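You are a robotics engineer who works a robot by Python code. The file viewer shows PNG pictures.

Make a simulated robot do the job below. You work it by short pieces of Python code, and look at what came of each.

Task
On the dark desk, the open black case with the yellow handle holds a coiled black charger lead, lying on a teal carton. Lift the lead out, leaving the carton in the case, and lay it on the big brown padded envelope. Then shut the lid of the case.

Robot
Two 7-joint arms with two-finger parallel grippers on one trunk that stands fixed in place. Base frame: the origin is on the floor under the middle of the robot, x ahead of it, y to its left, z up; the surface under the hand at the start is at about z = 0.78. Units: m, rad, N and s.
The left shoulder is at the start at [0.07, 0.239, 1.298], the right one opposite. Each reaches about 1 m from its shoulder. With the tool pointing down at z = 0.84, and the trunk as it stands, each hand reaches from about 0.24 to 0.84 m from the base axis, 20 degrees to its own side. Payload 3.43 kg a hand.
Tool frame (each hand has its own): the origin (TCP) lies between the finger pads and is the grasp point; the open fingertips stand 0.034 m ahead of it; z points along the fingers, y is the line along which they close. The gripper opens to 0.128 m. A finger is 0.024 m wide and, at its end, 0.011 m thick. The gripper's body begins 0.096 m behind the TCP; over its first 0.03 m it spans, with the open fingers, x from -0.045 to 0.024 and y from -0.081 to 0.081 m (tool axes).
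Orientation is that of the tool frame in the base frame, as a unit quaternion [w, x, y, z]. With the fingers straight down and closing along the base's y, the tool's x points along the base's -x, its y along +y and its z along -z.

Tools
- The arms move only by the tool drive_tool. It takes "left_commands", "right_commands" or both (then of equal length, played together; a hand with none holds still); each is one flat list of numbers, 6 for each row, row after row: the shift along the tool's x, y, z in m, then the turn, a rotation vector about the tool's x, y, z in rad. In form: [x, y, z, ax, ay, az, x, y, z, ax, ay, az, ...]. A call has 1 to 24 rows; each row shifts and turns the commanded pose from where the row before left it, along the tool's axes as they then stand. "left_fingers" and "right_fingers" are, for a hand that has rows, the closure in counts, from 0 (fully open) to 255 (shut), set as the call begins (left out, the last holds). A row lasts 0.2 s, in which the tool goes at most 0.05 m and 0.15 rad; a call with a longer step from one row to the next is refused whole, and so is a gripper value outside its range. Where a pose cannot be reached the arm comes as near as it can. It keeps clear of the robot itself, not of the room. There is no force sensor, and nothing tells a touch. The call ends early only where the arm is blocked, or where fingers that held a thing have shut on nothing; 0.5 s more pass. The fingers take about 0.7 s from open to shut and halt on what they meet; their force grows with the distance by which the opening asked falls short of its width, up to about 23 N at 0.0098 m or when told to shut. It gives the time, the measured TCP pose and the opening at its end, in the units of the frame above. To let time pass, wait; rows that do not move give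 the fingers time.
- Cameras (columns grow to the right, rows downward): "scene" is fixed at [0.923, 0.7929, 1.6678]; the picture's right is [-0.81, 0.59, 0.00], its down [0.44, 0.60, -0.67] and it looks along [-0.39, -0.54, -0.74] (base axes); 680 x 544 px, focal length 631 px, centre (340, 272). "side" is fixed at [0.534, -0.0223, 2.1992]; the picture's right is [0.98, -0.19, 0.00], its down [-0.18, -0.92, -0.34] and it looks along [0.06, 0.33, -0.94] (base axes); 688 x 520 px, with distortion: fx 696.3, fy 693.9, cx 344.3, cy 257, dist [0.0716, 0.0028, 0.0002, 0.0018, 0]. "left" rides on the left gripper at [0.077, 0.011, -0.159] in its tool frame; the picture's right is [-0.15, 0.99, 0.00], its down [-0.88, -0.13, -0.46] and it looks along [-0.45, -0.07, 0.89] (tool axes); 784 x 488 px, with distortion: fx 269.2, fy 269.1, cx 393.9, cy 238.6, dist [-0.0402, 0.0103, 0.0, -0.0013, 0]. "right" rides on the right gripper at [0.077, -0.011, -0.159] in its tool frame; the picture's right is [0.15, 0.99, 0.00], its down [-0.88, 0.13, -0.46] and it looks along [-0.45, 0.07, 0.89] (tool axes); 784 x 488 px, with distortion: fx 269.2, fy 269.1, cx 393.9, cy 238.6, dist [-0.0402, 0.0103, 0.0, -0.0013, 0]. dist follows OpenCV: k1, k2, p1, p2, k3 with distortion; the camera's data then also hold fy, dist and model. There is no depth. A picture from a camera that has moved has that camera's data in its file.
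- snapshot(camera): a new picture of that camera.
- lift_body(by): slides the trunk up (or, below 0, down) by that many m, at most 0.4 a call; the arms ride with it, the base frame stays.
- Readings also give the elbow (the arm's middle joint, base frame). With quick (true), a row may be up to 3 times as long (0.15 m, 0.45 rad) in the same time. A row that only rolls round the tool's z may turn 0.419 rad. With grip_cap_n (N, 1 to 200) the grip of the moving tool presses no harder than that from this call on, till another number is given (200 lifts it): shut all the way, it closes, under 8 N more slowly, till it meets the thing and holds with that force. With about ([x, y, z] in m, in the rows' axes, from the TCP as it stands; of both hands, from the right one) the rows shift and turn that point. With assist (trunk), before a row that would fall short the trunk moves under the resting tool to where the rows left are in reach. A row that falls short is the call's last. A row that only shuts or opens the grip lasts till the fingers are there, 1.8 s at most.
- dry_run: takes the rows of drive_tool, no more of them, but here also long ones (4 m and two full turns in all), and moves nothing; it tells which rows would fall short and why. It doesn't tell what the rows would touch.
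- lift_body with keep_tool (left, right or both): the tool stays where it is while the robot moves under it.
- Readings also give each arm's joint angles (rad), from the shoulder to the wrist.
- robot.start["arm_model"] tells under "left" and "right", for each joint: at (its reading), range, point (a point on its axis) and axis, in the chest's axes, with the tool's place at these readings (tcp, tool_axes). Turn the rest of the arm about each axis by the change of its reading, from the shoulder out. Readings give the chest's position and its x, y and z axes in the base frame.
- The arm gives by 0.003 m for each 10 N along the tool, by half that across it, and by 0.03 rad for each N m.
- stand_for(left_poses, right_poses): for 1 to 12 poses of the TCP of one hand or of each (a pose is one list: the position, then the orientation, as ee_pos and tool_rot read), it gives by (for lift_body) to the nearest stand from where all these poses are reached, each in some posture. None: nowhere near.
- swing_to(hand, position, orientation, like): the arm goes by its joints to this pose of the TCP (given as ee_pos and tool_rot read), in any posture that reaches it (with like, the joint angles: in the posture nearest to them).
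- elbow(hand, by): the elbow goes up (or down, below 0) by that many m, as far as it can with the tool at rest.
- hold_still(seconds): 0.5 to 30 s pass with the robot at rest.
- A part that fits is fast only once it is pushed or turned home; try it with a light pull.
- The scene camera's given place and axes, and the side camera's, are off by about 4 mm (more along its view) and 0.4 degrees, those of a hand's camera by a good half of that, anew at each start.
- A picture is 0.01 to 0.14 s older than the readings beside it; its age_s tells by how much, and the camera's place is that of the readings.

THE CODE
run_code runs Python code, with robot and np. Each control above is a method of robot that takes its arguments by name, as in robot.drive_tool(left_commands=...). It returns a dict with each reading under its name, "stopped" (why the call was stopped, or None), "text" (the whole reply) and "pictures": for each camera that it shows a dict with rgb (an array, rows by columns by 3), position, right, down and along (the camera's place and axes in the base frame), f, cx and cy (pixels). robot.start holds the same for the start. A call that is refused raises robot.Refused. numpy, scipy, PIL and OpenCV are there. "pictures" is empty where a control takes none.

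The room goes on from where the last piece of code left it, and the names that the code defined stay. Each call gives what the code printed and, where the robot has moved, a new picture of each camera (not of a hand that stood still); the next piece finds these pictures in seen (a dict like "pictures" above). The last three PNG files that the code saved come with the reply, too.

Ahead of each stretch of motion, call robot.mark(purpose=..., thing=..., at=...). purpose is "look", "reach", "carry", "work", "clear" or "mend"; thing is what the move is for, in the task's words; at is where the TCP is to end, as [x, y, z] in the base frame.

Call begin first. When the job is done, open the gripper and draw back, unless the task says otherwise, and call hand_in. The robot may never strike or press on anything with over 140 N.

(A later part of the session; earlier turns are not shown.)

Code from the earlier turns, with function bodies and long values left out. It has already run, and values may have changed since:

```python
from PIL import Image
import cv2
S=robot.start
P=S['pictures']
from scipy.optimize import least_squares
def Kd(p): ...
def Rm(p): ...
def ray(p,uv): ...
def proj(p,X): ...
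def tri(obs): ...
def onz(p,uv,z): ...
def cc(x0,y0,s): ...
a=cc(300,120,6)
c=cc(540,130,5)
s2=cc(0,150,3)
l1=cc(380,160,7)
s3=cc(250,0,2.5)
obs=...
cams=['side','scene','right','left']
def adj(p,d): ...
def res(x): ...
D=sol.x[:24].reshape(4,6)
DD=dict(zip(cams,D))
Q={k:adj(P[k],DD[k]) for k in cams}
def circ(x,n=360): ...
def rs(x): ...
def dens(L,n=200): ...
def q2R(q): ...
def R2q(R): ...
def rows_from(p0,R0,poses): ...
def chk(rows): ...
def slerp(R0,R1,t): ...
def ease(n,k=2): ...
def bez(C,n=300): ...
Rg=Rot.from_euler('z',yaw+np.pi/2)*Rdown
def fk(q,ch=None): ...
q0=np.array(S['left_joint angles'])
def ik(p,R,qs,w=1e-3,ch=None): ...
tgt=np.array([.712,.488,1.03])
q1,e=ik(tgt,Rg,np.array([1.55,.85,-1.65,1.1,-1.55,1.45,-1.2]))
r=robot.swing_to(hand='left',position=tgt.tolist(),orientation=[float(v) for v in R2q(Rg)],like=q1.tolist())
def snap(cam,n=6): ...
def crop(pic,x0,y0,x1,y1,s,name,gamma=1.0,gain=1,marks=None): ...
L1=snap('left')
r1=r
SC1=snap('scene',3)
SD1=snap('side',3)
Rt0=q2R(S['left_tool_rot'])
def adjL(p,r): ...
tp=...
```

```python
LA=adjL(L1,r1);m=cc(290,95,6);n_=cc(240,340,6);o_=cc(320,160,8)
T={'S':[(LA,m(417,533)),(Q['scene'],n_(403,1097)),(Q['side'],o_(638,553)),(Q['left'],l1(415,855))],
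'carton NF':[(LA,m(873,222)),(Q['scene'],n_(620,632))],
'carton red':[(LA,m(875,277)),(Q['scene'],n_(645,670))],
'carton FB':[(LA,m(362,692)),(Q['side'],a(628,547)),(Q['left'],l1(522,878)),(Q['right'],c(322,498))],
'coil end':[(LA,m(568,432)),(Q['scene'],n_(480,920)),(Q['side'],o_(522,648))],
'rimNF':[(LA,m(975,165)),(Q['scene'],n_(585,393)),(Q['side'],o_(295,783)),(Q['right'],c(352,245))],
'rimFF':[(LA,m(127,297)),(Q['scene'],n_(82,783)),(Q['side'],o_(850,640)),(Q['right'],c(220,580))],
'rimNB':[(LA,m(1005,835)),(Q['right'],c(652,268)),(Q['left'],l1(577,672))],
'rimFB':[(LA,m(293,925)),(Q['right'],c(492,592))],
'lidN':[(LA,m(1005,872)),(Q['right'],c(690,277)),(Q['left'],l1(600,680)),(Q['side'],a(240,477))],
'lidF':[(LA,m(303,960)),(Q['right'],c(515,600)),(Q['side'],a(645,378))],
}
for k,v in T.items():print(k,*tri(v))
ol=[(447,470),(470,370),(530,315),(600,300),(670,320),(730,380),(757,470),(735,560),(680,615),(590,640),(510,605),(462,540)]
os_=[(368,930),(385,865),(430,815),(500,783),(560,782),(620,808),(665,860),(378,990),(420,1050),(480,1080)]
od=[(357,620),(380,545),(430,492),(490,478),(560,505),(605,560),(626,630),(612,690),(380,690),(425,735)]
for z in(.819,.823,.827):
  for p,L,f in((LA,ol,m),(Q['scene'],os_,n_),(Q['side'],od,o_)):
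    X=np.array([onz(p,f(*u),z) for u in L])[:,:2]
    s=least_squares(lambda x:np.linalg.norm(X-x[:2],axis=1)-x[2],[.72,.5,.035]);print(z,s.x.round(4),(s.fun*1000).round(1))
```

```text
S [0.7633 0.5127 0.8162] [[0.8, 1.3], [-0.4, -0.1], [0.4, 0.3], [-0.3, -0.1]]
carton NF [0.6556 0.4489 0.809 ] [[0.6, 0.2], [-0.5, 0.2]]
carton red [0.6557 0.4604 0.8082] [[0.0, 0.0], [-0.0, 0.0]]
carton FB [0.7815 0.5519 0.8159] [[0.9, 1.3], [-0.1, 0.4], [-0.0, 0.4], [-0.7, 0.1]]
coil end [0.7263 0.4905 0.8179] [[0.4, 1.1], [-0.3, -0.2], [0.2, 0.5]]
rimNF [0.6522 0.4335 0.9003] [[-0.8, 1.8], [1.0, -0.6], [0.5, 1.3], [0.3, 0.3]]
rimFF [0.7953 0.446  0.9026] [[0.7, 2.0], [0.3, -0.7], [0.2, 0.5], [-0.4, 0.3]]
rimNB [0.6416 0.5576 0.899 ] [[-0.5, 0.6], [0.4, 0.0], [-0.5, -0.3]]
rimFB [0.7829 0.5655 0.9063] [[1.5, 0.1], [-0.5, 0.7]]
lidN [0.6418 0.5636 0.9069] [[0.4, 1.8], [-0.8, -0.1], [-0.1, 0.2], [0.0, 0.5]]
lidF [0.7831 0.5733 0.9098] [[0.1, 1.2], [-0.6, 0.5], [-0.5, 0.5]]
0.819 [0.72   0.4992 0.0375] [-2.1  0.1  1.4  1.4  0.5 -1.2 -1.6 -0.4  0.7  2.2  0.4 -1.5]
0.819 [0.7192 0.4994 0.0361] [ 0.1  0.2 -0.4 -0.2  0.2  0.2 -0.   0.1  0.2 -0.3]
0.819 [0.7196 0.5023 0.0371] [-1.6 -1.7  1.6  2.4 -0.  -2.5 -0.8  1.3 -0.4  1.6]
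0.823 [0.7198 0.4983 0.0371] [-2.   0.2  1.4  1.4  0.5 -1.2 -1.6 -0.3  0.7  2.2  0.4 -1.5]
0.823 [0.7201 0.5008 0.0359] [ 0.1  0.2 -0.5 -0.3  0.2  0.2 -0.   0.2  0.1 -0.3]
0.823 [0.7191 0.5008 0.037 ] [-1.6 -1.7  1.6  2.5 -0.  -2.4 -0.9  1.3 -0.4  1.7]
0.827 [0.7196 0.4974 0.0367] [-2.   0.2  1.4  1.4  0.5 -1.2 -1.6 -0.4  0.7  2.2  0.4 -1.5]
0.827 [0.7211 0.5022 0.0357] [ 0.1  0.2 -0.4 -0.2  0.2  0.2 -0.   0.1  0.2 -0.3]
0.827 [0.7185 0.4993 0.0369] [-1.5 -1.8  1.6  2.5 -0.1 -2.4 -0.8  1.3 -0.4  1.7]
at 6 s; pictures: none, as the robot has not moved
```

```python
obs2=dict(obs)
for k in('coil','rimNB','rimFB'):obs2.pop(k)
obs2['S']=[('L1',m(417,533)),('scene',n_(403,1097)),('side',o_(638,553)),('left',l1(415,855))]
obs2['cNF']=[('L1',m(873,222)),('scene',n_(620,632))]
obs2['cred']=[('L1',m(875,277)),('scene',n_(645,670))]
obs2['cFB']=[('L1',m(362,692)),('side',a(628,547)),('left',l1(522,878)),('right',c(322,498))]
obs2['cend']=[('L1',m(568,432)),('scene',n_(480,920)),('side',o_(522,648))]
obs2['credF']=[('L1',m(308,313)),('left',l1(282,915))]
obs2['rimNF']=[('L1',m(975,165)),('scene',n_(585,393)),('side',o_(295,783)),('right',c(352,245)),('left',l1(168,758))]
obs2['rimFF']=[('L1',m(127,297)),('scene',n_(82,783)),('side',o_(850,640)),('right',c(220,580))]
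obs2['lampsw']=[('L1',(233,219.5)),('side',s3(588,488))]
obs2['f1']=obs['f1']+[('L1',(640,117))]
names=list(obs2)
def mk(D):
    Qx={k:adj(P[k],D[i]) for i,k in enumerate(cams)}
    M=q2R(r1['left_tool_rot'])*Rt0.inv();Qx['L1']=adj(L1,np.r_[M.apply(D[3,:3]),M.apply(D[3,3:])]+D[4]);return Qx
Qx=mk(np.vstack([D,np.zeros(6)]))
X0=np.array([tri([(Qx[k],uv) for k,uv in obs2[n]])[0] for n in names])
def res(x):
    D=x[:30].reshape(5,6);X=x[30:].reshape(-1,3);r=[];Qx=mk(D)
    for n,Xi in zip(names,X):
        for k,uv in obs2[n]: r+=list((proj(Qx[k],Xi)[0]-uv)/0.5)
        if n in('f1','f2'): r.append(Xi[2]/0.002)
    for i,s in enumerate([1,1,.6,.6,.25]):r+=list(D[i,:3]/(0.004*s))+list(D[i,3:]/(0.006*s))
    return np.array(r)
sol=least_squares(res,np.r_[D.ravel(),np.zeros(6),X0.ravel()],loss='soft_l1',f_scale=2)
D2=sol.x[:30].reshape(5,6);print(D2.round(4));Q2=mk(D2)
for n in names: print(n,*tri([(Q2[k],uv) for k,uv in obs2[n]]))
def ortho(p,z,x0=.64,x1=.80,y0=.43,y1=.57,st=.0004):
    xs=np.arange(x0,x1,st);ys=np.arange(y1,y0,-st);X,Y=np.meshgrid(xs,ys)
    U=proj(p,np.c_[X.ravel(),Y.ravel(),np.full(X.size,z)]).reshape(*X.shape,2).astype(np.float32)
    return cv2.remap(p['rgb'].astype(np.float32),U[...,0],U[...,1],cv2.INTER_CUBIC)
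ims=[np.hstack([ortho(Q2[k],z)*g for k,g in(('L1',2),('scene',1.7),('side',1.7))]) for z in(.814,)]
Image.fromarray((255*np.clip(np.vstack(ims)/255,0,1)**.6).astype(np.uint8)).save('a.png')
```

```text
[[-0.0017 -0.0001  0.003  -0.0018 -0.0064  0.0015]
 [-0.002   0.0033 -0.0036 -0.0053  0.0034 -0.0057]
 [ 0.0022 -0.0026 -0.0026 -0.0038 -0.003  -0.0006]
 [ 0.0003  0.0001 -0.0047 -0.0068  0.0046 -0.001 ]
 [ 0.      0.0002 -0.0038  0.0001 -0.0019  0.0007]]
labTL [0.5536 0.2683 0.8362] [[0.3, 0.3], [0.6, -0.3], [-0.1, 0.4], [0.2, -0.1]]
labTR [0.6896 0.2753 0.8374] [[-0.0, -0.1], [0.2, -0.1], [-0.2, 0.2], [-0.0, -0.0]]
labBR [0.696  0.168  0.8379] [[0.2, -0.3], [-0.2, 0.2], [0.2, 0.0], [-0.5, -0.2]]
labBL [0.5592 0.1604 0.8359] [[0.1, 0.1], [0.2, -0.0], [-0.0, 0.1]]
deskc [0.5091 0.6778 0.7626] [[-0.4, 0.9], [-0.1, 0.6], [0.7, -0.0], [0.3, 0.4]]
knot [0.5697 0.5    0.8717] [[-0.2, -0.2], [-0.0, -0.3], [-0.8, -0.9], [0.7, 0.8]]
estop [-0.0884  0.1955  0.2525] [[0.2, 0.1], [0.2, -0.0]]
st1 [0.183  0.1172 0.2484] [[0.2, -0.1], [-0.3, -0.1], [0.1, -0.3]]
st2 [0.2045 0.0763 0.2469] [[0.3, 0.1], [-0.1, -0.3], [0.2, -0.2]]
st3 [ 0.1823 -0.1328  0.2493] [[-0.1, -0.1], [0.1, -0.0]]
st4 [ 0.2047 -0.0916  0.2506] [[0.1, 0.0], [-0.0, 0.0]]
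f1 [0.3511 0.4221 0.7035] [[-25.1, -36.1], [-24.4, 12.3], [-20.3, -18.2]]
f2 [0.018  0.8132 0.0032] [[0.1, -0.0], [0.0, -0.1]]
cloth1 [ 0.5593 -0.0067  0.8032] [[-0.6, 0.2], [-0.3, 0.4], [0.3, 0.1], [-0.3, 0.2]]
cloth2 [0.6549 0.0162 0.7924] [[0.1, -0.5], [-0.2, 0.0], [-0.2, -0.4]]
cloth3 [ 0.6747 -0.0644  0.7948] [[-0.2, -0.2], [0.1, -0.1], [0.2, -0.1]]
rimNF [0.6543 0.4318 0.8933] [[-0.2, -0.1], [1.2, -0.1], [0.6, 1.0], [0.6, 0.7], [0.1, -0.3]]
rimFF [0.7978 0.4444 0.8951] [[-0.3, 0.2], [0.8, -0.0], [-0.1, 0.3], [-0.2, 0.4]]
hfN [0.673  0.5913 1.0222] [[-0.2, -0.1], [-0.6, 0.1], [0.2, -0.2]]
hfF [0.7538 0.5986 1.0216] [[0.3, -0.4], [-0.1, -0.4], [-0.2, -0.4]]
S [0.7658 0.5109 0.8088] [[0.6, 0.0], [-0.0, 0.1], [0.3, 0.1], [0.0, 0.1]]
cNF [0.6593 0.4484 0.8071] [[0.6, 0.2], [-0.5, 0.2]]
cred [0.6593 0.4598 0.8059] [[0.1, 0.0], [-0.0, 0.0]]
cFB [0.7844 0.5507 0.807 ] [[0.6, 0.2], [-0.3, 0.3], [0.4, 0.3], [-0.5, 0.3]]
cend [0.7289 0.4889 0.8116] [[0.3, 0.1], [0.0, 0.0], [0.2, 0.0]]
credF [0.7848 0.4596 0.8102] [[0.0, -0.1], [0.1, 0.0]]
lampsw [0.9668 0.5552 0.8077] [[-0.0, -0.2], [-0.0, -0.1]]
at 6 s; pictures: a.png
```

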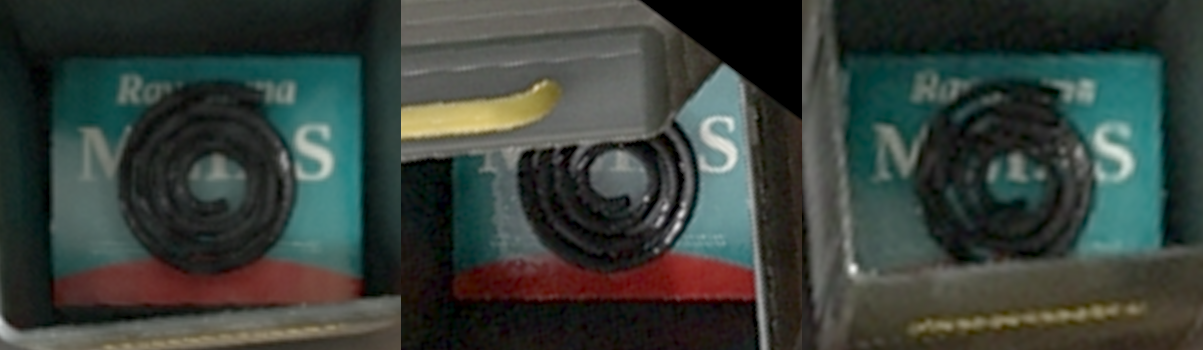

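```python
for u in[(640,117),(683,187),(720,241),(755,123),(600,248)]:print(u,onz(LA,u,0))
for u in[s2(741,605),s2(418,380),s2(132,716),s2(113,170),s3(120,217),s3(375,372)]:print(np.round(u,1),onz(Q['side'],u,0))
crop(L1,530,0,784,300,4,'a.png',0.8,1.3)
crop(P['left'],330,0,784,250,3,'b.png',0.8,1.3)
crop(P['scene'],460,140,680,460,4,'c.png',0.8,1.1)
```

```text
(640, 117) [-0.2983  0.509   0.    ]
(683, 187) [-0.6072  0.8208  0.    ]
(720, 241) [-0.9258  1.1217  0.    ]
(755, 123) [-0.7922  0.5576  0.    ]
(600, 248) [-0.3035  1.1268  0.    ]
[246.7 351.3] [0.3274 0.505  0.    ]
[139.  276.3] [0.0143 0.8221 0.    ]
[ 43.7 388.3] [-0.3027  0.5095  0.    ]
[ 37.3 206.3] [-0.298   1.1379  0.    ]
[297.7  86.5] [0.6511 1.4519 0.    ]
[399.7 148.5] [0.965  1.1313 0.    ]
at 6 s; pictures: a.png, b.png, c.png
```

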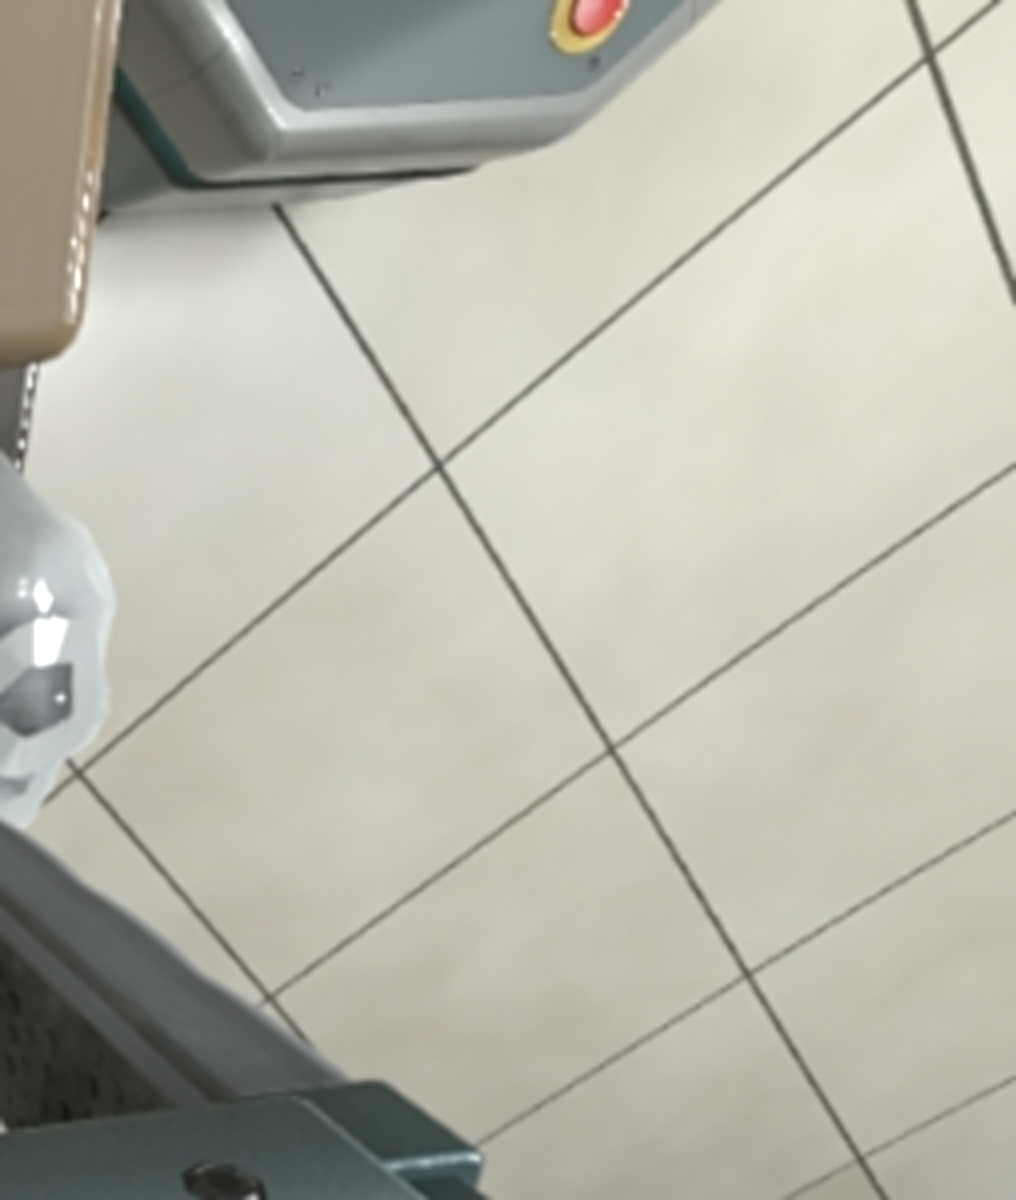

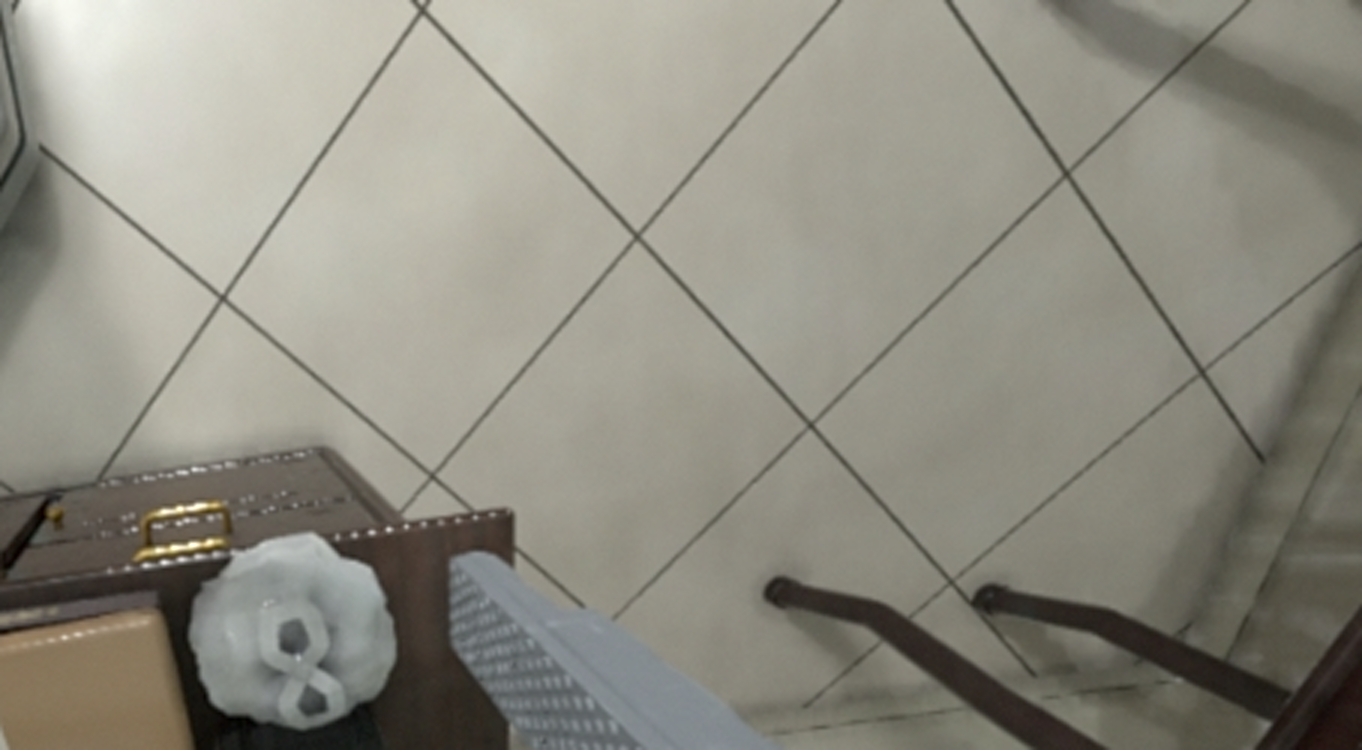

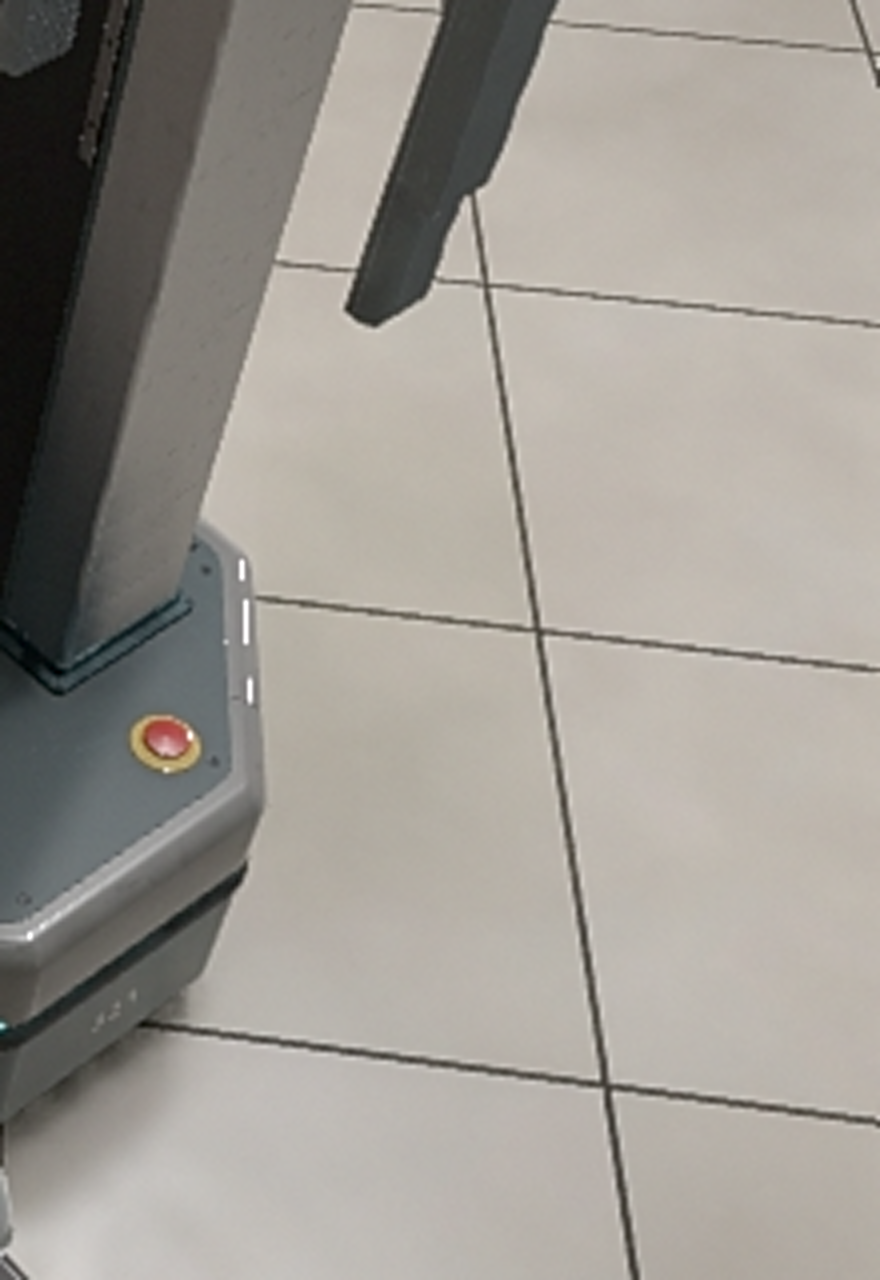

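```python
u1=cc(530,0,4);u2=cc(330,0,3);u3=cc(460,140,4)
obs2['f1']=obs['f1']
obs2['f2']=obs['f2']+[('L1',u1(81,773))]
obs2['f3']=[('side',s2(132,716)),('L1',u1(439,466)),('scene',u3(606,1085))]
obs2['f4']=[('side',s2(113,170)),('L1',u1(270,998))]
obs2['f5']=[('L1',u1(929,55)),('scene',u3(538,630))]
obs2['f6']=[('side',s3(120,217)),('left',u2(811,425))]
obs2['estop']=obs['estop']+[('L1',u1(594,8))]
fl=['f1','f2','f3','f4','f5','f6']
tool=lambda r,v:np.array(r['left_ee_pos'])+q2R(r['left_tool_rot']).apply(v)
known=[('scene',n_(272,768),tool(r1,[-.012,-.0695,.034])),('side',o_(237,515),tool(r1,[.012,.0695,.034])),('side',o_(803,365),tool(r1,[.012,-.0695,.034])),
 ('scene',u3(361,321),tool(S,[-.012,.0695,.034]))]
for k,uv,X in known:print(proj(Q[k],X)[0]-uv)
names=list(obs2)
Qx=mk(np.vstack([D,np.zeros(6)]))
X0=np.array([tri([(Qx[k],uv) for k,uv in obs2[n]])[0] for n in names])
def res(x):
    D=x[:30].reshape(5,6);X=x[30:].reshape(-1,3);r=[];Qx=mk(D)
    for n,Xi in zip(names,X):
        for k,uv in obs2[n]: r+=list((proj(Qx[k],Xi)[0]-uv)/0.5)
        if n in fl: r.append(Xi[2]/0.001)
    for k,uv,Xk in known:r+=list((proj(Qx[k],Xk)[0]-uv)/1.)
    for i,s in enumerate([1,1,.6,.6,.25]):r+=list(D[i,:3]/(0.004*s))+list(D[i,3:]/(0.006*s))
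    return np.array(r)
sol=least_squares(res,np.r_[D.ravel(),np.zeros(6),X0.ravel()],loss='soft_l1',f_scale=2)
D2=sol.x[:30].reshape(5,6);print(D2.round(4));Q2=mk(D2)
for n in names: print(n,*tri([(Q2[k],uv) for k,uv in obs2[n]]))
for z in(.815,.819,.823):
  for p,L,f in((Q2['L1'],ol,m),(Q2['scene'],os_,n_),(Q2['side'],od,o_)):
    X=np.array([onz(p,f(*u),z) for u in L])[:,:2]
    s=least_squares(lambda x:np.linalg.norm(X-x[:2],axis=1)-x[2],[.72,.5,.035]);print(z,s.x.round(4))
p0=np.array(r1['left_ee_pos']);R0=q2R(r1['left_tool_rot'])
print(robot.dry_run(left_commands=rows_from(p0,R0,[([.72,.5,.95],Rg),([.72,.5,.848],Rg),([.72,.5,.97],Rg),([.645,.27,.95],Rg),([.645,.27,.88],Rg)]))['text'])
```

```text
[ 0.03168227 -0.43703275]
[ 0.85247717 -0.11249157]
[ 0.8557042  -0.01662625]
[-3.78626034  0.78178821]
[[-0.0009  0.0008 -0.003   0.0019 -0.007   0.0033]
 [-0.0065 -0.0026 -0.0016  0.0004  0.0029 -0.0037]
 [ 0.0024  0.     -0.001   0.0015 -0.0039  0.0007]
 [ 0.002  -0.0014 -0.0002 -0.0005  0.0035 -0.0009]
 [ 0.0003  0.0002 -0.0002  0.0001  0.0004  0.0003]]
labTL [0.5544 0.2717 0.8436] [[0.2, 0.3], [0.6, -0.4], [-0.2, 0.5], [0.2, -0.1]]
labTR [0.6892 0.2788 0.8451] [[-0.1, -0.1], [0.1, -0.2], [-0.2, 0.2], [0.0, -0.1]]
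labBR [0.6956 0.1724 0.8448] [[0.2, -0.3], [-0.3, 0.1], [0.2, 0.0], [-0.4, -0.3]]
labBL [0.56   0.1648 0.8424] [[0.0, 0.1], [0.2, -0.0], [-0.0, 0.2]]
deskc [0.5098 0.6776 0.7735] [[-0.4, 0.6], [0.0, 0.7], [0.7, 0.0], [-0.1, 0.3]]
knot [0.57   0.5011 0.8804] [[-0.2, -0.4], [-0.0, -0.3], [-0.9, -0.8], [0.5, 0.8]]
estop [-0.0821  0.2009  0.2622] [[0.1, 0.0], [0.2, 0.1], [0.2, -0.2]]
st1 [0.1869 0.124  0.2576] [[0.1, -0.2], [-0.2, 0.1], [-0.2, -0.2]]
st2 [0.2084 0.0834 0.2558] [[0.2, -0.0], [-0.0, -0.0], [0.0, -0.1]]
st3 [ 0.1864 -0.124   0.2571] [[0.1, 0.1], [-0.1, 0.0]]
st4 [ 0.2087 -0.0828  0.2591] [[0.2, 0.2], [-0.2, 0.1]]
f1 [ 0.3305  0.5074 -0.0096] [[0.2, -0.1], [-0.1, -0.1]]
f2 [0.0198 0.8201 0.0054] [[0.1, -0.2], [-0.4, -0.2], [-0.1, 0.1]]
cloth1 [ 0.5604 -0.0009  0.8089] [[-0.8, 0.3], [-0.4, 0.3], [0.3, 0.2], [-0.1, 0.3]]
cloth2 [0.6552 0.0222 0.7982] [[0.0, -0.5], [-0.3, 0.0], [-0.2, -0.4]]
cloth3 [ 0.6748 -0.0581  0.8003] [[-0.3, -0.4], [0.0, -0.1], [0.4, -0.1]]
rimNF [0.6539 0.4335 0.9016] [[-0.7, -0.3], [1.2, -0.2], [0.5, 0.9], [0.7, 0.7], [0.0, -0.5]]
rimFF [0.7961 0.4463 0.9035] [[0.2, 0.2], [0.5, -0.0], [-0.0, 0.2], [-0.2, 0.4]]
hfN [0.672  0.5908 1.0302] [[-0.2, -0.2], [-0.6, 0.1], [0.1, -0.2]]
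hfF [0.752  0.5982 1.0297] [[0.3, -0.5], [-0.2, -0.4], [-0.2, -0.5]]
S [0.7642 0.5125 0.8186] [[0.4, 0.1], [-0.2, -0.0], [0.2, -0.1], [-0.0, -0.0]]
cNF [0.6581 0.4503 0.8153] [[0.2, 0.1], [-0.2, 0.1]]
cred [0.6581 0.4617 0.8144] [[-0.3, -0.1], [0.3, -0.1]]
cFB [0.7825 0.5517 0.8172] [[0.4, 0.2], [-0.3, 0.2], [0.2, 0.2], [-0.4, 0.3]]
cend [0.7275 0.4906 0.8205] [[0.1, -0.0], [0.0, 0.0], [0.1, -0.0]]
credF [0.7826 0.4614 0.8207] [[-0.0, 0.1], [-0.0, -0.0]]
lampsw [0.9636 0.5565 0.8162] [[-0.0, 0.1], [0.0, 0.1]]
f3 [-0.2985  0.509  -0.0019] [[0.1, 0.1], [-0.0, 0.1], [0.1, -0.0]]
f4 [-2.9340e-01  1.1365e+00  4.0000e-04] [[-0.0, -0.1], [0.0, -0.1]]
f5 [-0.615   0.1951 -0.0034] [[0.0, -0.0], [-0.0, 0.0]]
f6 [ 0.6555  1.4671 -0.0251] [[0.1, 0.2], [0.2, -0.0]]
0.815 [0.721  0.5023 0.0378]
0.815 [0.719  0.4967 0.0361]
0.815 [0.7218 0.5037 0.0372]
0.819 [0.7209 0.5014 0.0374]
0.819 [0.7199 0.498  0.0359]
0.819 [0.7212 0.5021 0.0371]
0.823 [0.7208 0.5004 0.037 ]
0.823 [0.7209 0.4994 0.0358]
0.823 [0.7207 0.5006 0.037 ]
every row is in reach
at 6 s; pictures: scene, side
```

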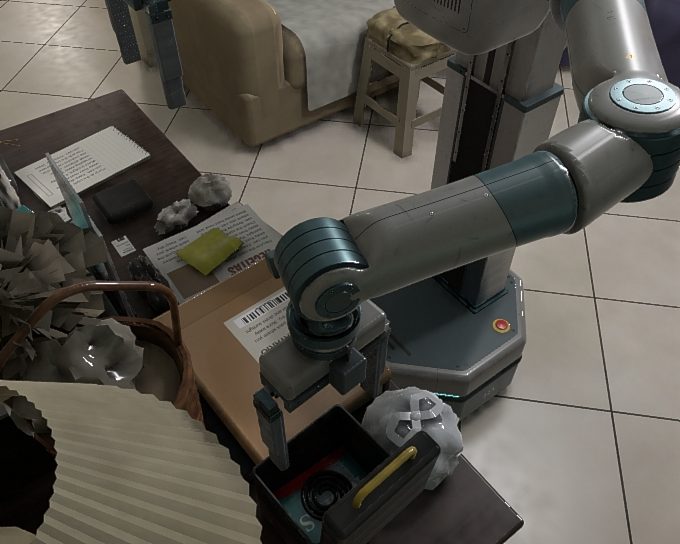

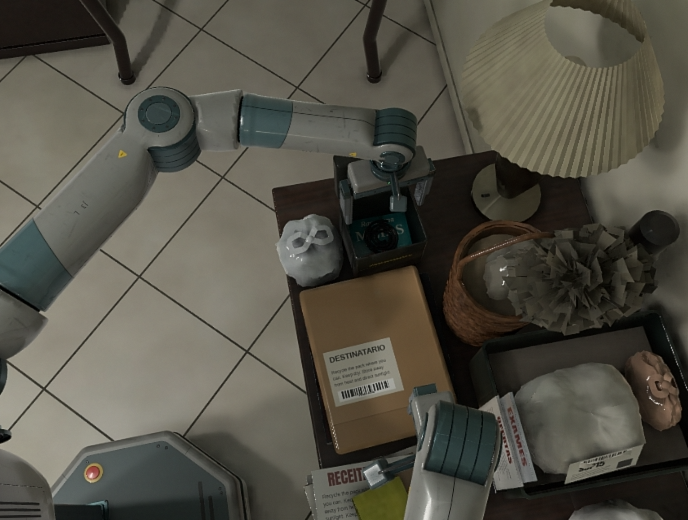

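```python
g=np.array([.7205,.5005,.854])
B=bez([p0,[.7205,.5005,1.0],[.7205,.5005,.97],[.7205,.5005,.94],g])
poses=[(B[int(round(t*1000))],slerp(R0,Rg,t)) for t in ease(10,3)]
rows=rows_from(p0,R0,poses);print(chk(rows));print(np.array([p for p,_ in poses]).round(3))
robot.mark(purpose='reach',thing='coiled black charger lead',at=g.tolist())
r=robot.drive_tool(left_commands=rows,left_fingers=78);print(r['text']);r2_=r
def adjL(p,r):
    M=q2R(r['left_tool_rot'])*Rt0.inv();return adj(p,np.r_[M.apply(D2[3,:3]),M.apply(D2[3,3:])])
L2=snap('left');SD2=snap('side',4);SC2=snap('scene',4)
crop(L2,270,120,530,300,5,'a.png',0.55,2)
crop(SD2,320,160,450,290,8,'b.png',0.6,1.5)
crop(SC2,240,340,440,540,5,'c.png',0.6,1.5)
```

```text
(10, np.float64(0.0254), np.float64(0.0006))
[[0.714 0.491 1.024]
 [0.716 0.494 1.012]
 [0.719 0.498 0.994]
 [0.72  0.5   0.968]
 [0.72  0.5   0.943]
 [0.72  0.5   0.917]
 [0.72  0.5   0.892]
 [0.72  0.5   0.873]
 [0.72  0.5   0.86 ]
 [0.72  0.5   0.854]]
time_s: 8.9
left_ee_pos: [0.7198, 0.4993, 0.8543]
left_tool_rot: [0.003, 0.735, -0.678, 0.001]
left_grip_width: 0.0891
left_joint angles: [1.304, 0.742, -1.655, 0.859, -1.545, 1.241, -1.37]
left_elbow: [0.3958, 0.5032, 1.2033]
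right_ee_pos: [0.6631, 0.0208, 1.2355]
right_tool_rot: [-0.001, 0.0, 1.0, -0.001]
right_grip_width: 0.128
right_joint angles: [1.782, 0.127, -1.412, 1.227, -1.435, 1.812, -2.009]
right_elbow: [0.4894, -0.2641, 1.3903]
left joints allow a turn about the tool's z of: [1.571, -4.363]
trunk travel left (down, up): [-0.778, 0.162]
chest position: [0.0059, 0.0021, 1.2942]
chest axes: [[1.0, 0.0, -0.005], [0.0, 1.0, -0.0017], [0.005, 0.0017, 1.0]]
at 9 s; pictures: scene, left, side, a.png, b.png, c.png
```

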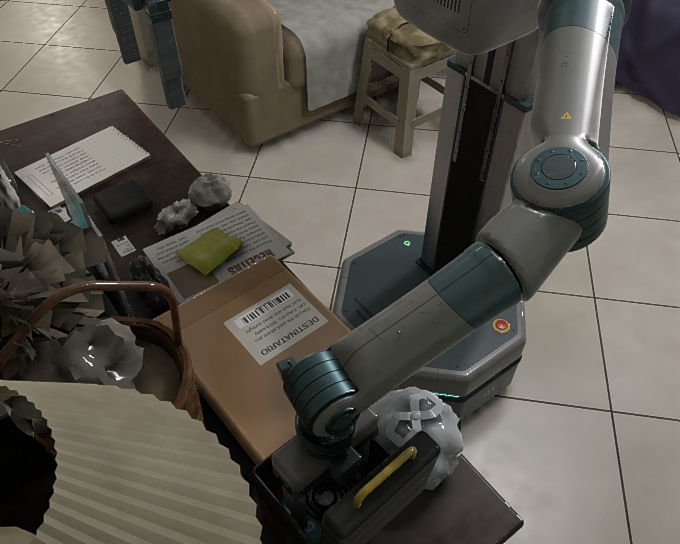

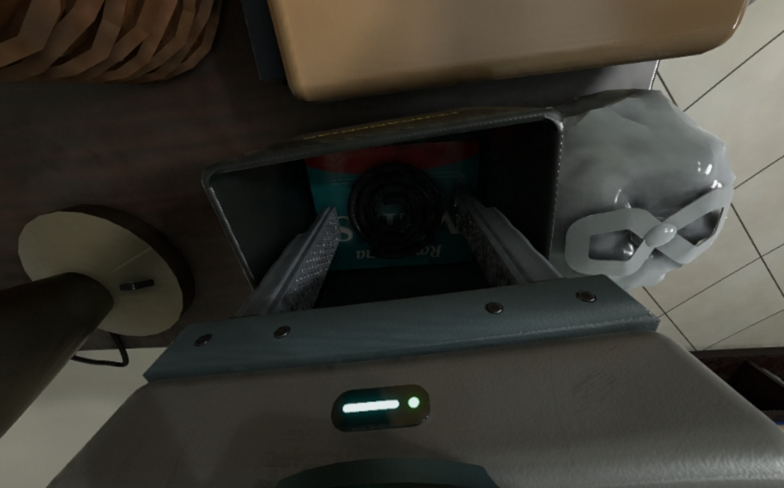

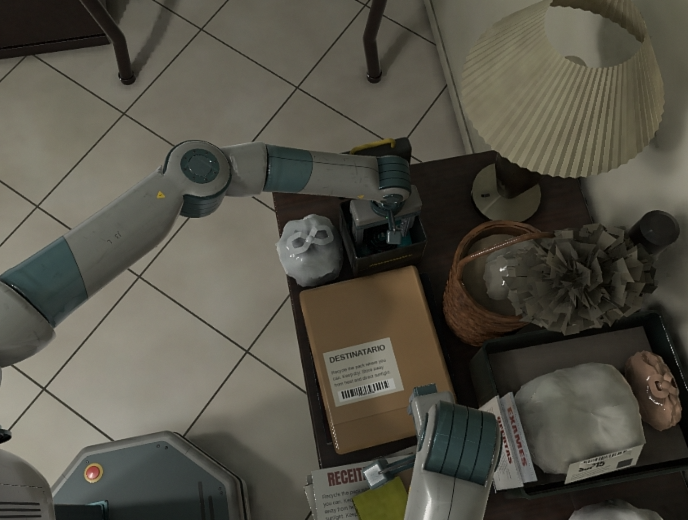

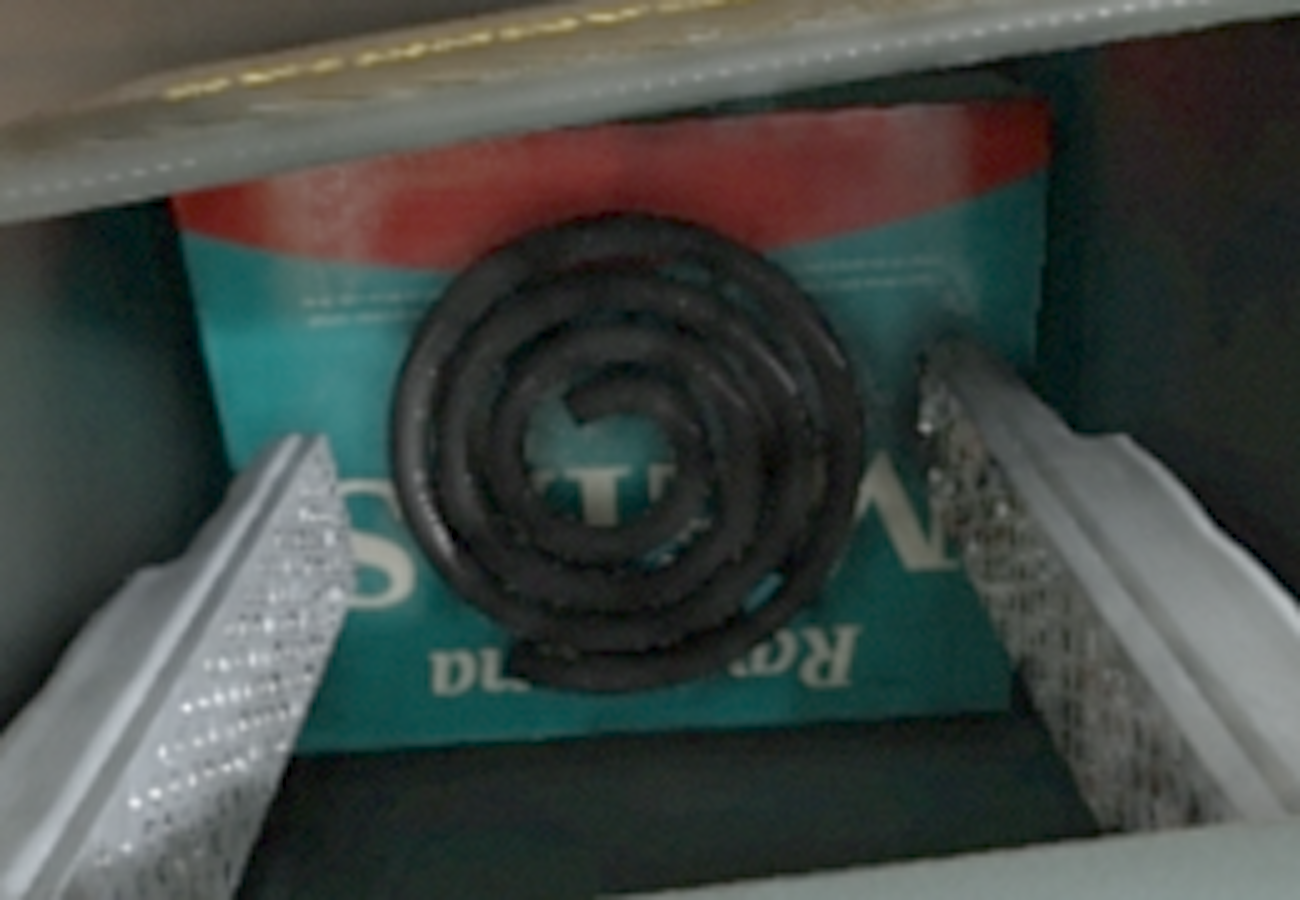

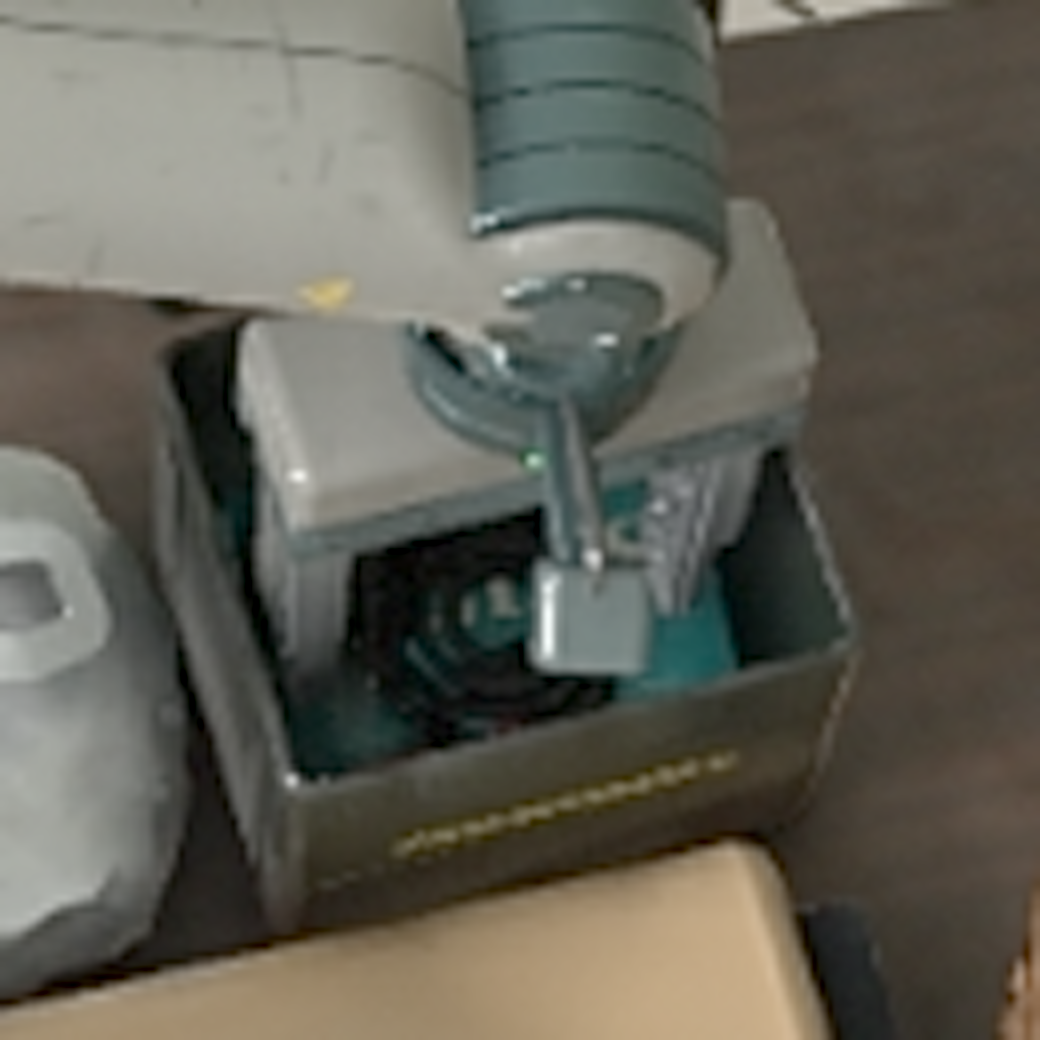

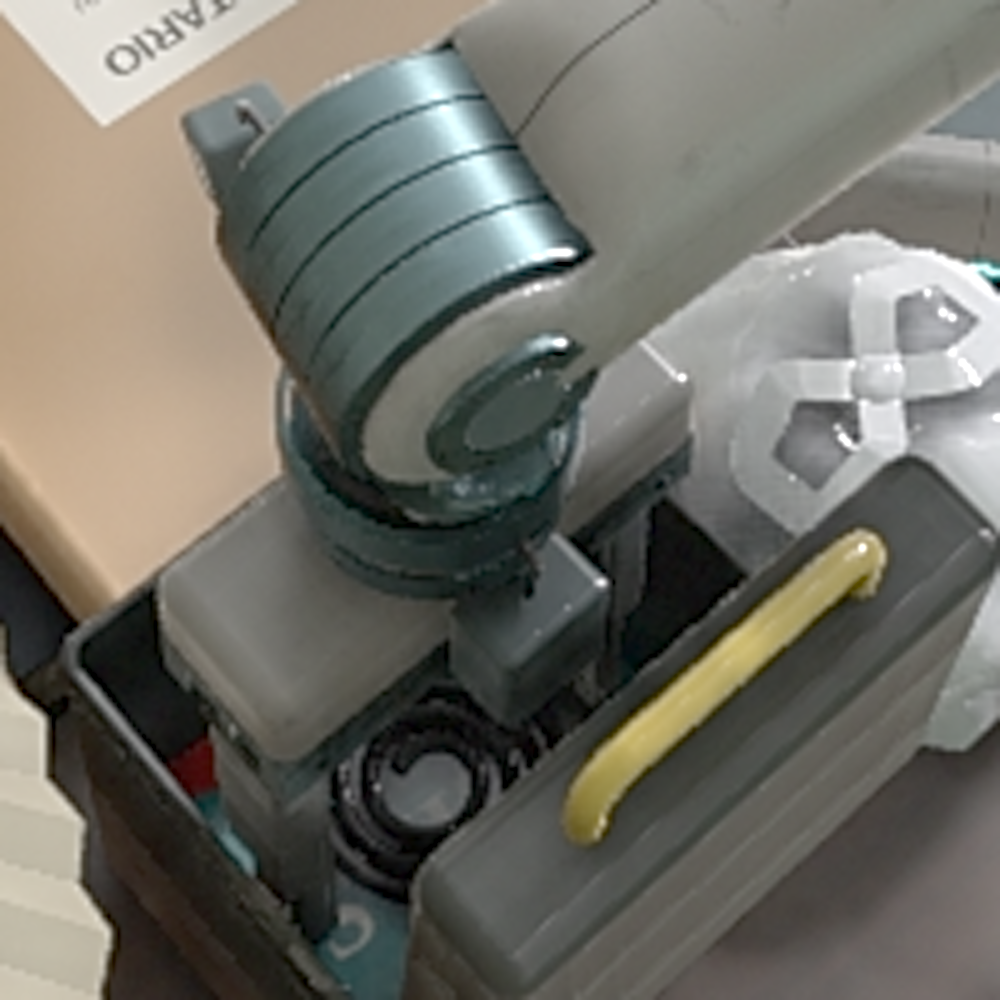

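```python
LA=adjL(L1,r1);LB=adjL(L2,r2_);w=cc(270,120,5)
pairs={'cNF':((873,222),(1050,98)),'cred':((875,277),(1048,165)),'credF':((308,313),(183,230)),'cNB':((870,660),(1008,708)),'a':((474,628),(447,676)),'R':((740,618),(830,657)),'end':((568,432),(577,410))}
for z in(.811,.814,.817,.82,.823):
    A=np.array([onz(LA,m(*u),z) for u,v in pairs.values()]);Bq=np.array([onz(LB,w(*v),z) for u,v in pairs.values()])
    print(z,((A-Bq)[:,:2]*1000).round(1).tolist())
from scipy.ndimage import gaussian_filter as gf
def feat(im):
    f=np.log(im+6);f=np.dstack([f[...,0]-f[...,1]]);f=f[...,0];return gf(f,2.5)-gf(f,10)
xs=np.arange(.64,.80,.0004);ys=np.arange(.57,.43,-.0004);X,Y=np.meshgrid(xs,ys)
mask=((np.hypot(X-.7205,Y-.5005)>.043)&(X>.662)&(X<.779)&(Y>.455)&(Y<.549)&((Y<.478)|((X>.685)&(X<.755)&(Y>.527))))
z=.817
A=feat(ortho(LA,z)).astype(np.float32);Bq=feat(ortho(LB,z)).astype(np.float32)
from scipy.ndimage import map_coordinates as mc
ii,jj=np.nonzero(mask)
def f(x):
    return (x[4]*mc(A,[175+(ii-175)*(1+x[0])+x[1]+x[3]*(jj-200),200+(jj-200)*(1+x[0])+x[2]-x[3]*(ii-175)],order=1).astype(float)-Bq[ii,jj])
A=A.astype(float)
s=least_squares(f,[0,0,0,0,1],x_scale=[.01,1,1,.01,1]);print(s.x)
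k=1+s.x[0];hA=LA['position'][2];hB=LB['position'][2]
from scipy.optimize import brentq
print('z',brentq(lambda zt:((hA-z)/(hA-zt))/((hB-z)/(hB-zt))-k,.75,.88))
ol2=[(390,440),(420,325),(510,240),(630,211),(750,245),(830,325),(864,430),(840,560),(750,655),(620,694),(470,610),(410,525)]
for z in(.817,.82,.823,.826):
  for p,L,f_ in((LA,ol,m),(LB,ol2,w)):
    Xc=np.array([onz(p,f_(*u),z) for u in L])[:,:2]
    s=least_squares(lambda x:np.linalg.norm(Xc-x[:2],axis=1)-x[2],[.72,.5,.035]);print(z,s.x.round(4))
Image.fromarray((255*np.clip(np.hstack([ortho(LA,.817),ortho(LB,.817)])*2/255,0,1)**.6).astype(np.uint8)).resize((1400,612)).save('a.png')
tp=tool(r2_,[[sx*.012,sy*.0445,.034] for sx in(-1,1) for sy in(-1,1)])
crop(LB,270,120,530,300,5,'b.png',0.55,2,tp)
```

```text
0.811 [[1.4, -2.5], [1.2, -0.3], [0.6, -0.9], [1.5, -2.9], [0.4, -3.5], [1.8, -3.1], [0.4, -2.9]]
0.814 [[0.9, -2.4], [0.7, -0.2], [1.0, -0.7], [1.0, -2.1], [0.6, -2.7], [1.4, -2.3], [0.3, -2.5]]
0.817 [[0.4, -2.4], [0.3, 0.0], [1.4, -0.6], [0.5, -1.3], [0.8, -2.0], [1.1, -1.6], [0.3, -2.1]]
0.82 [[-0.1, -2.3], [-0.2, 0.1], [1.8, -0.4], [0.0, -0.5], [1.0, -1.3], [0.9, -0.9], [0.4, -1.7]]
0.823 [[-0.6, -2.2], [-0.7, 0.2], [2.2, -0.3], [-0.5, 0.3], [1.2, -0.6], [0.6, -0.2], [0.3, -1.4]]
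[6.46338387e-03 3.35343517e+00 3.78517710e+00 5.86491343e-04
 1.11578226e+00]
z 0.8142913461683123
0.817 [0.7209 0.5017 0.0376]
0.817 [0.7198 0.5032 0.0381]
0.82 [0.7208 0.501  0.0373]
0.82 [0.7197 0.502  0.0375]
0.823 [0.7207 0.5003 0.037 ]
0.823 [0.7197 0.5008 0.037 ]
0.826 [0.7206 0.4996 0.0367]
0.826 [0.7196 0.4997 0.0364]
at 9 s; pictures: a.png, b.png
```

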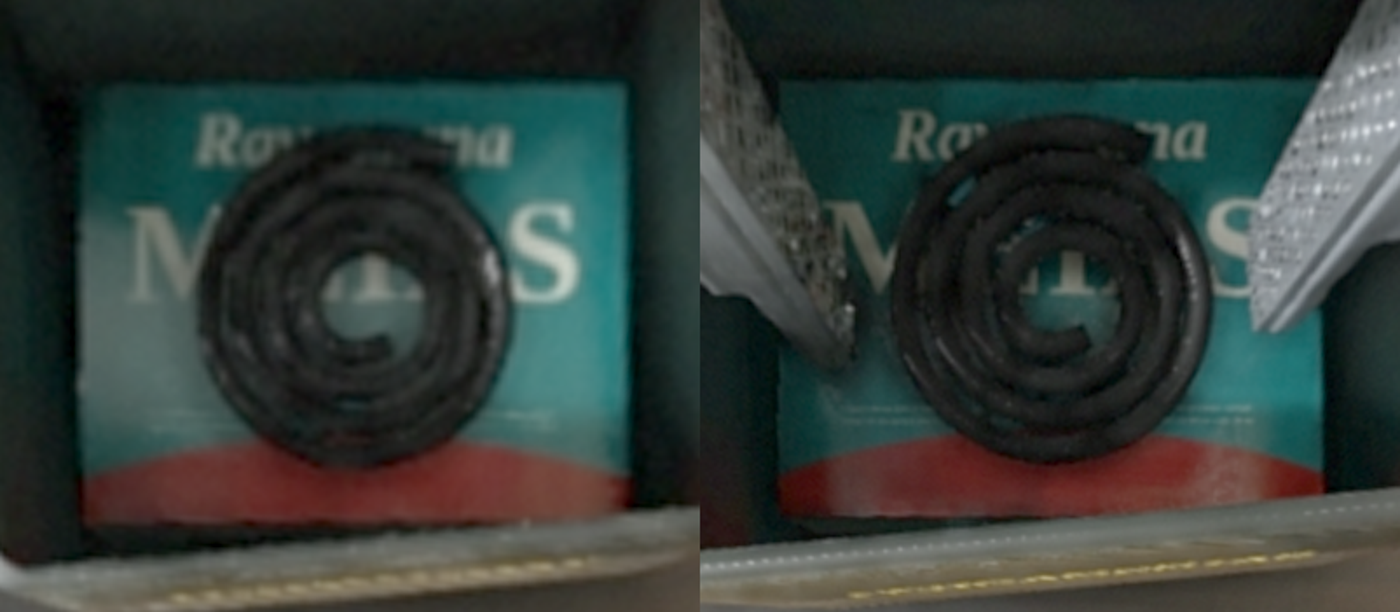

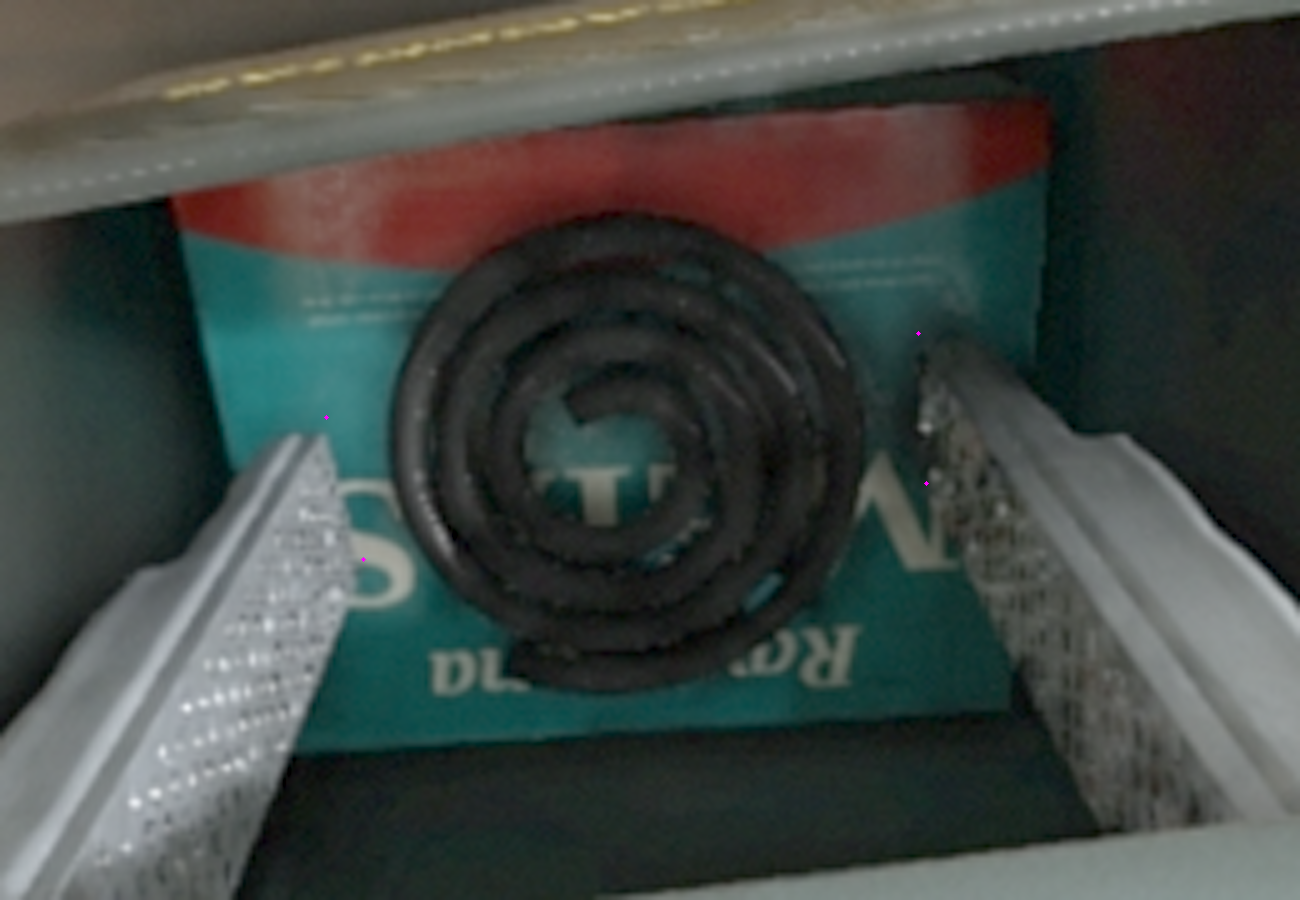

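```python
robot.mark(purpose='reach',thing='coiled black charger lead',at=[.72,.50,.8507])
r=robot.drive_tool(left_commands=[0,0,.0036,0,0,0]);print(r['left_ee_pos'],r['stopped'])
r=robot.drive_tool(left_commands=[0]*6,left_fingers=255,grip_cap_n=14);print(r['text']);r3=r
L3=snap('left',4);crop(L3,270,120,530,300,4,'a.png',0.55,2)
```

```text
[0.7193, 0.5001, 0.8528] None
time_s: 10.7
left_ee_pos: [0.7192, 0.4997, 0.8527]
left_tool_rot: [-0.001, 0.736, -0.677, 0.0]
left_grip_width: 0.0631
left_joint angles: [1.3, 0.74, -1.656, 0.859, -1.55, 1.234, -1.367]
left_elbow: [0.3939, 0.5046, 1.2045]
right_ee_pos: [0.6629, 0.0206, 1.2354]
right_tool_rot: [-0.001, 0.0, 1.0, -0.001]
right_grip_width: 0.128
right_joint angles: [1.78, 0.126, -1.412, 1.223, -1.435, 1.812, -2.011]
right_elbow: [0.4895, -0.2617, 1.3896]
left joints allow a turn about the tool's z of: [1.571, -4.363]
trunk travel left (down, up): [-0.778, 0.162]
chest position: [0.0059, 0.001, 1.2947]
chest axes: [[1.0, 0.0, -0.0044], [0.0, 1.0, -0.0012], [0.0044, 0.0012, 1.0]]
at 11 s; pictures: scene, left, side, a.png
```

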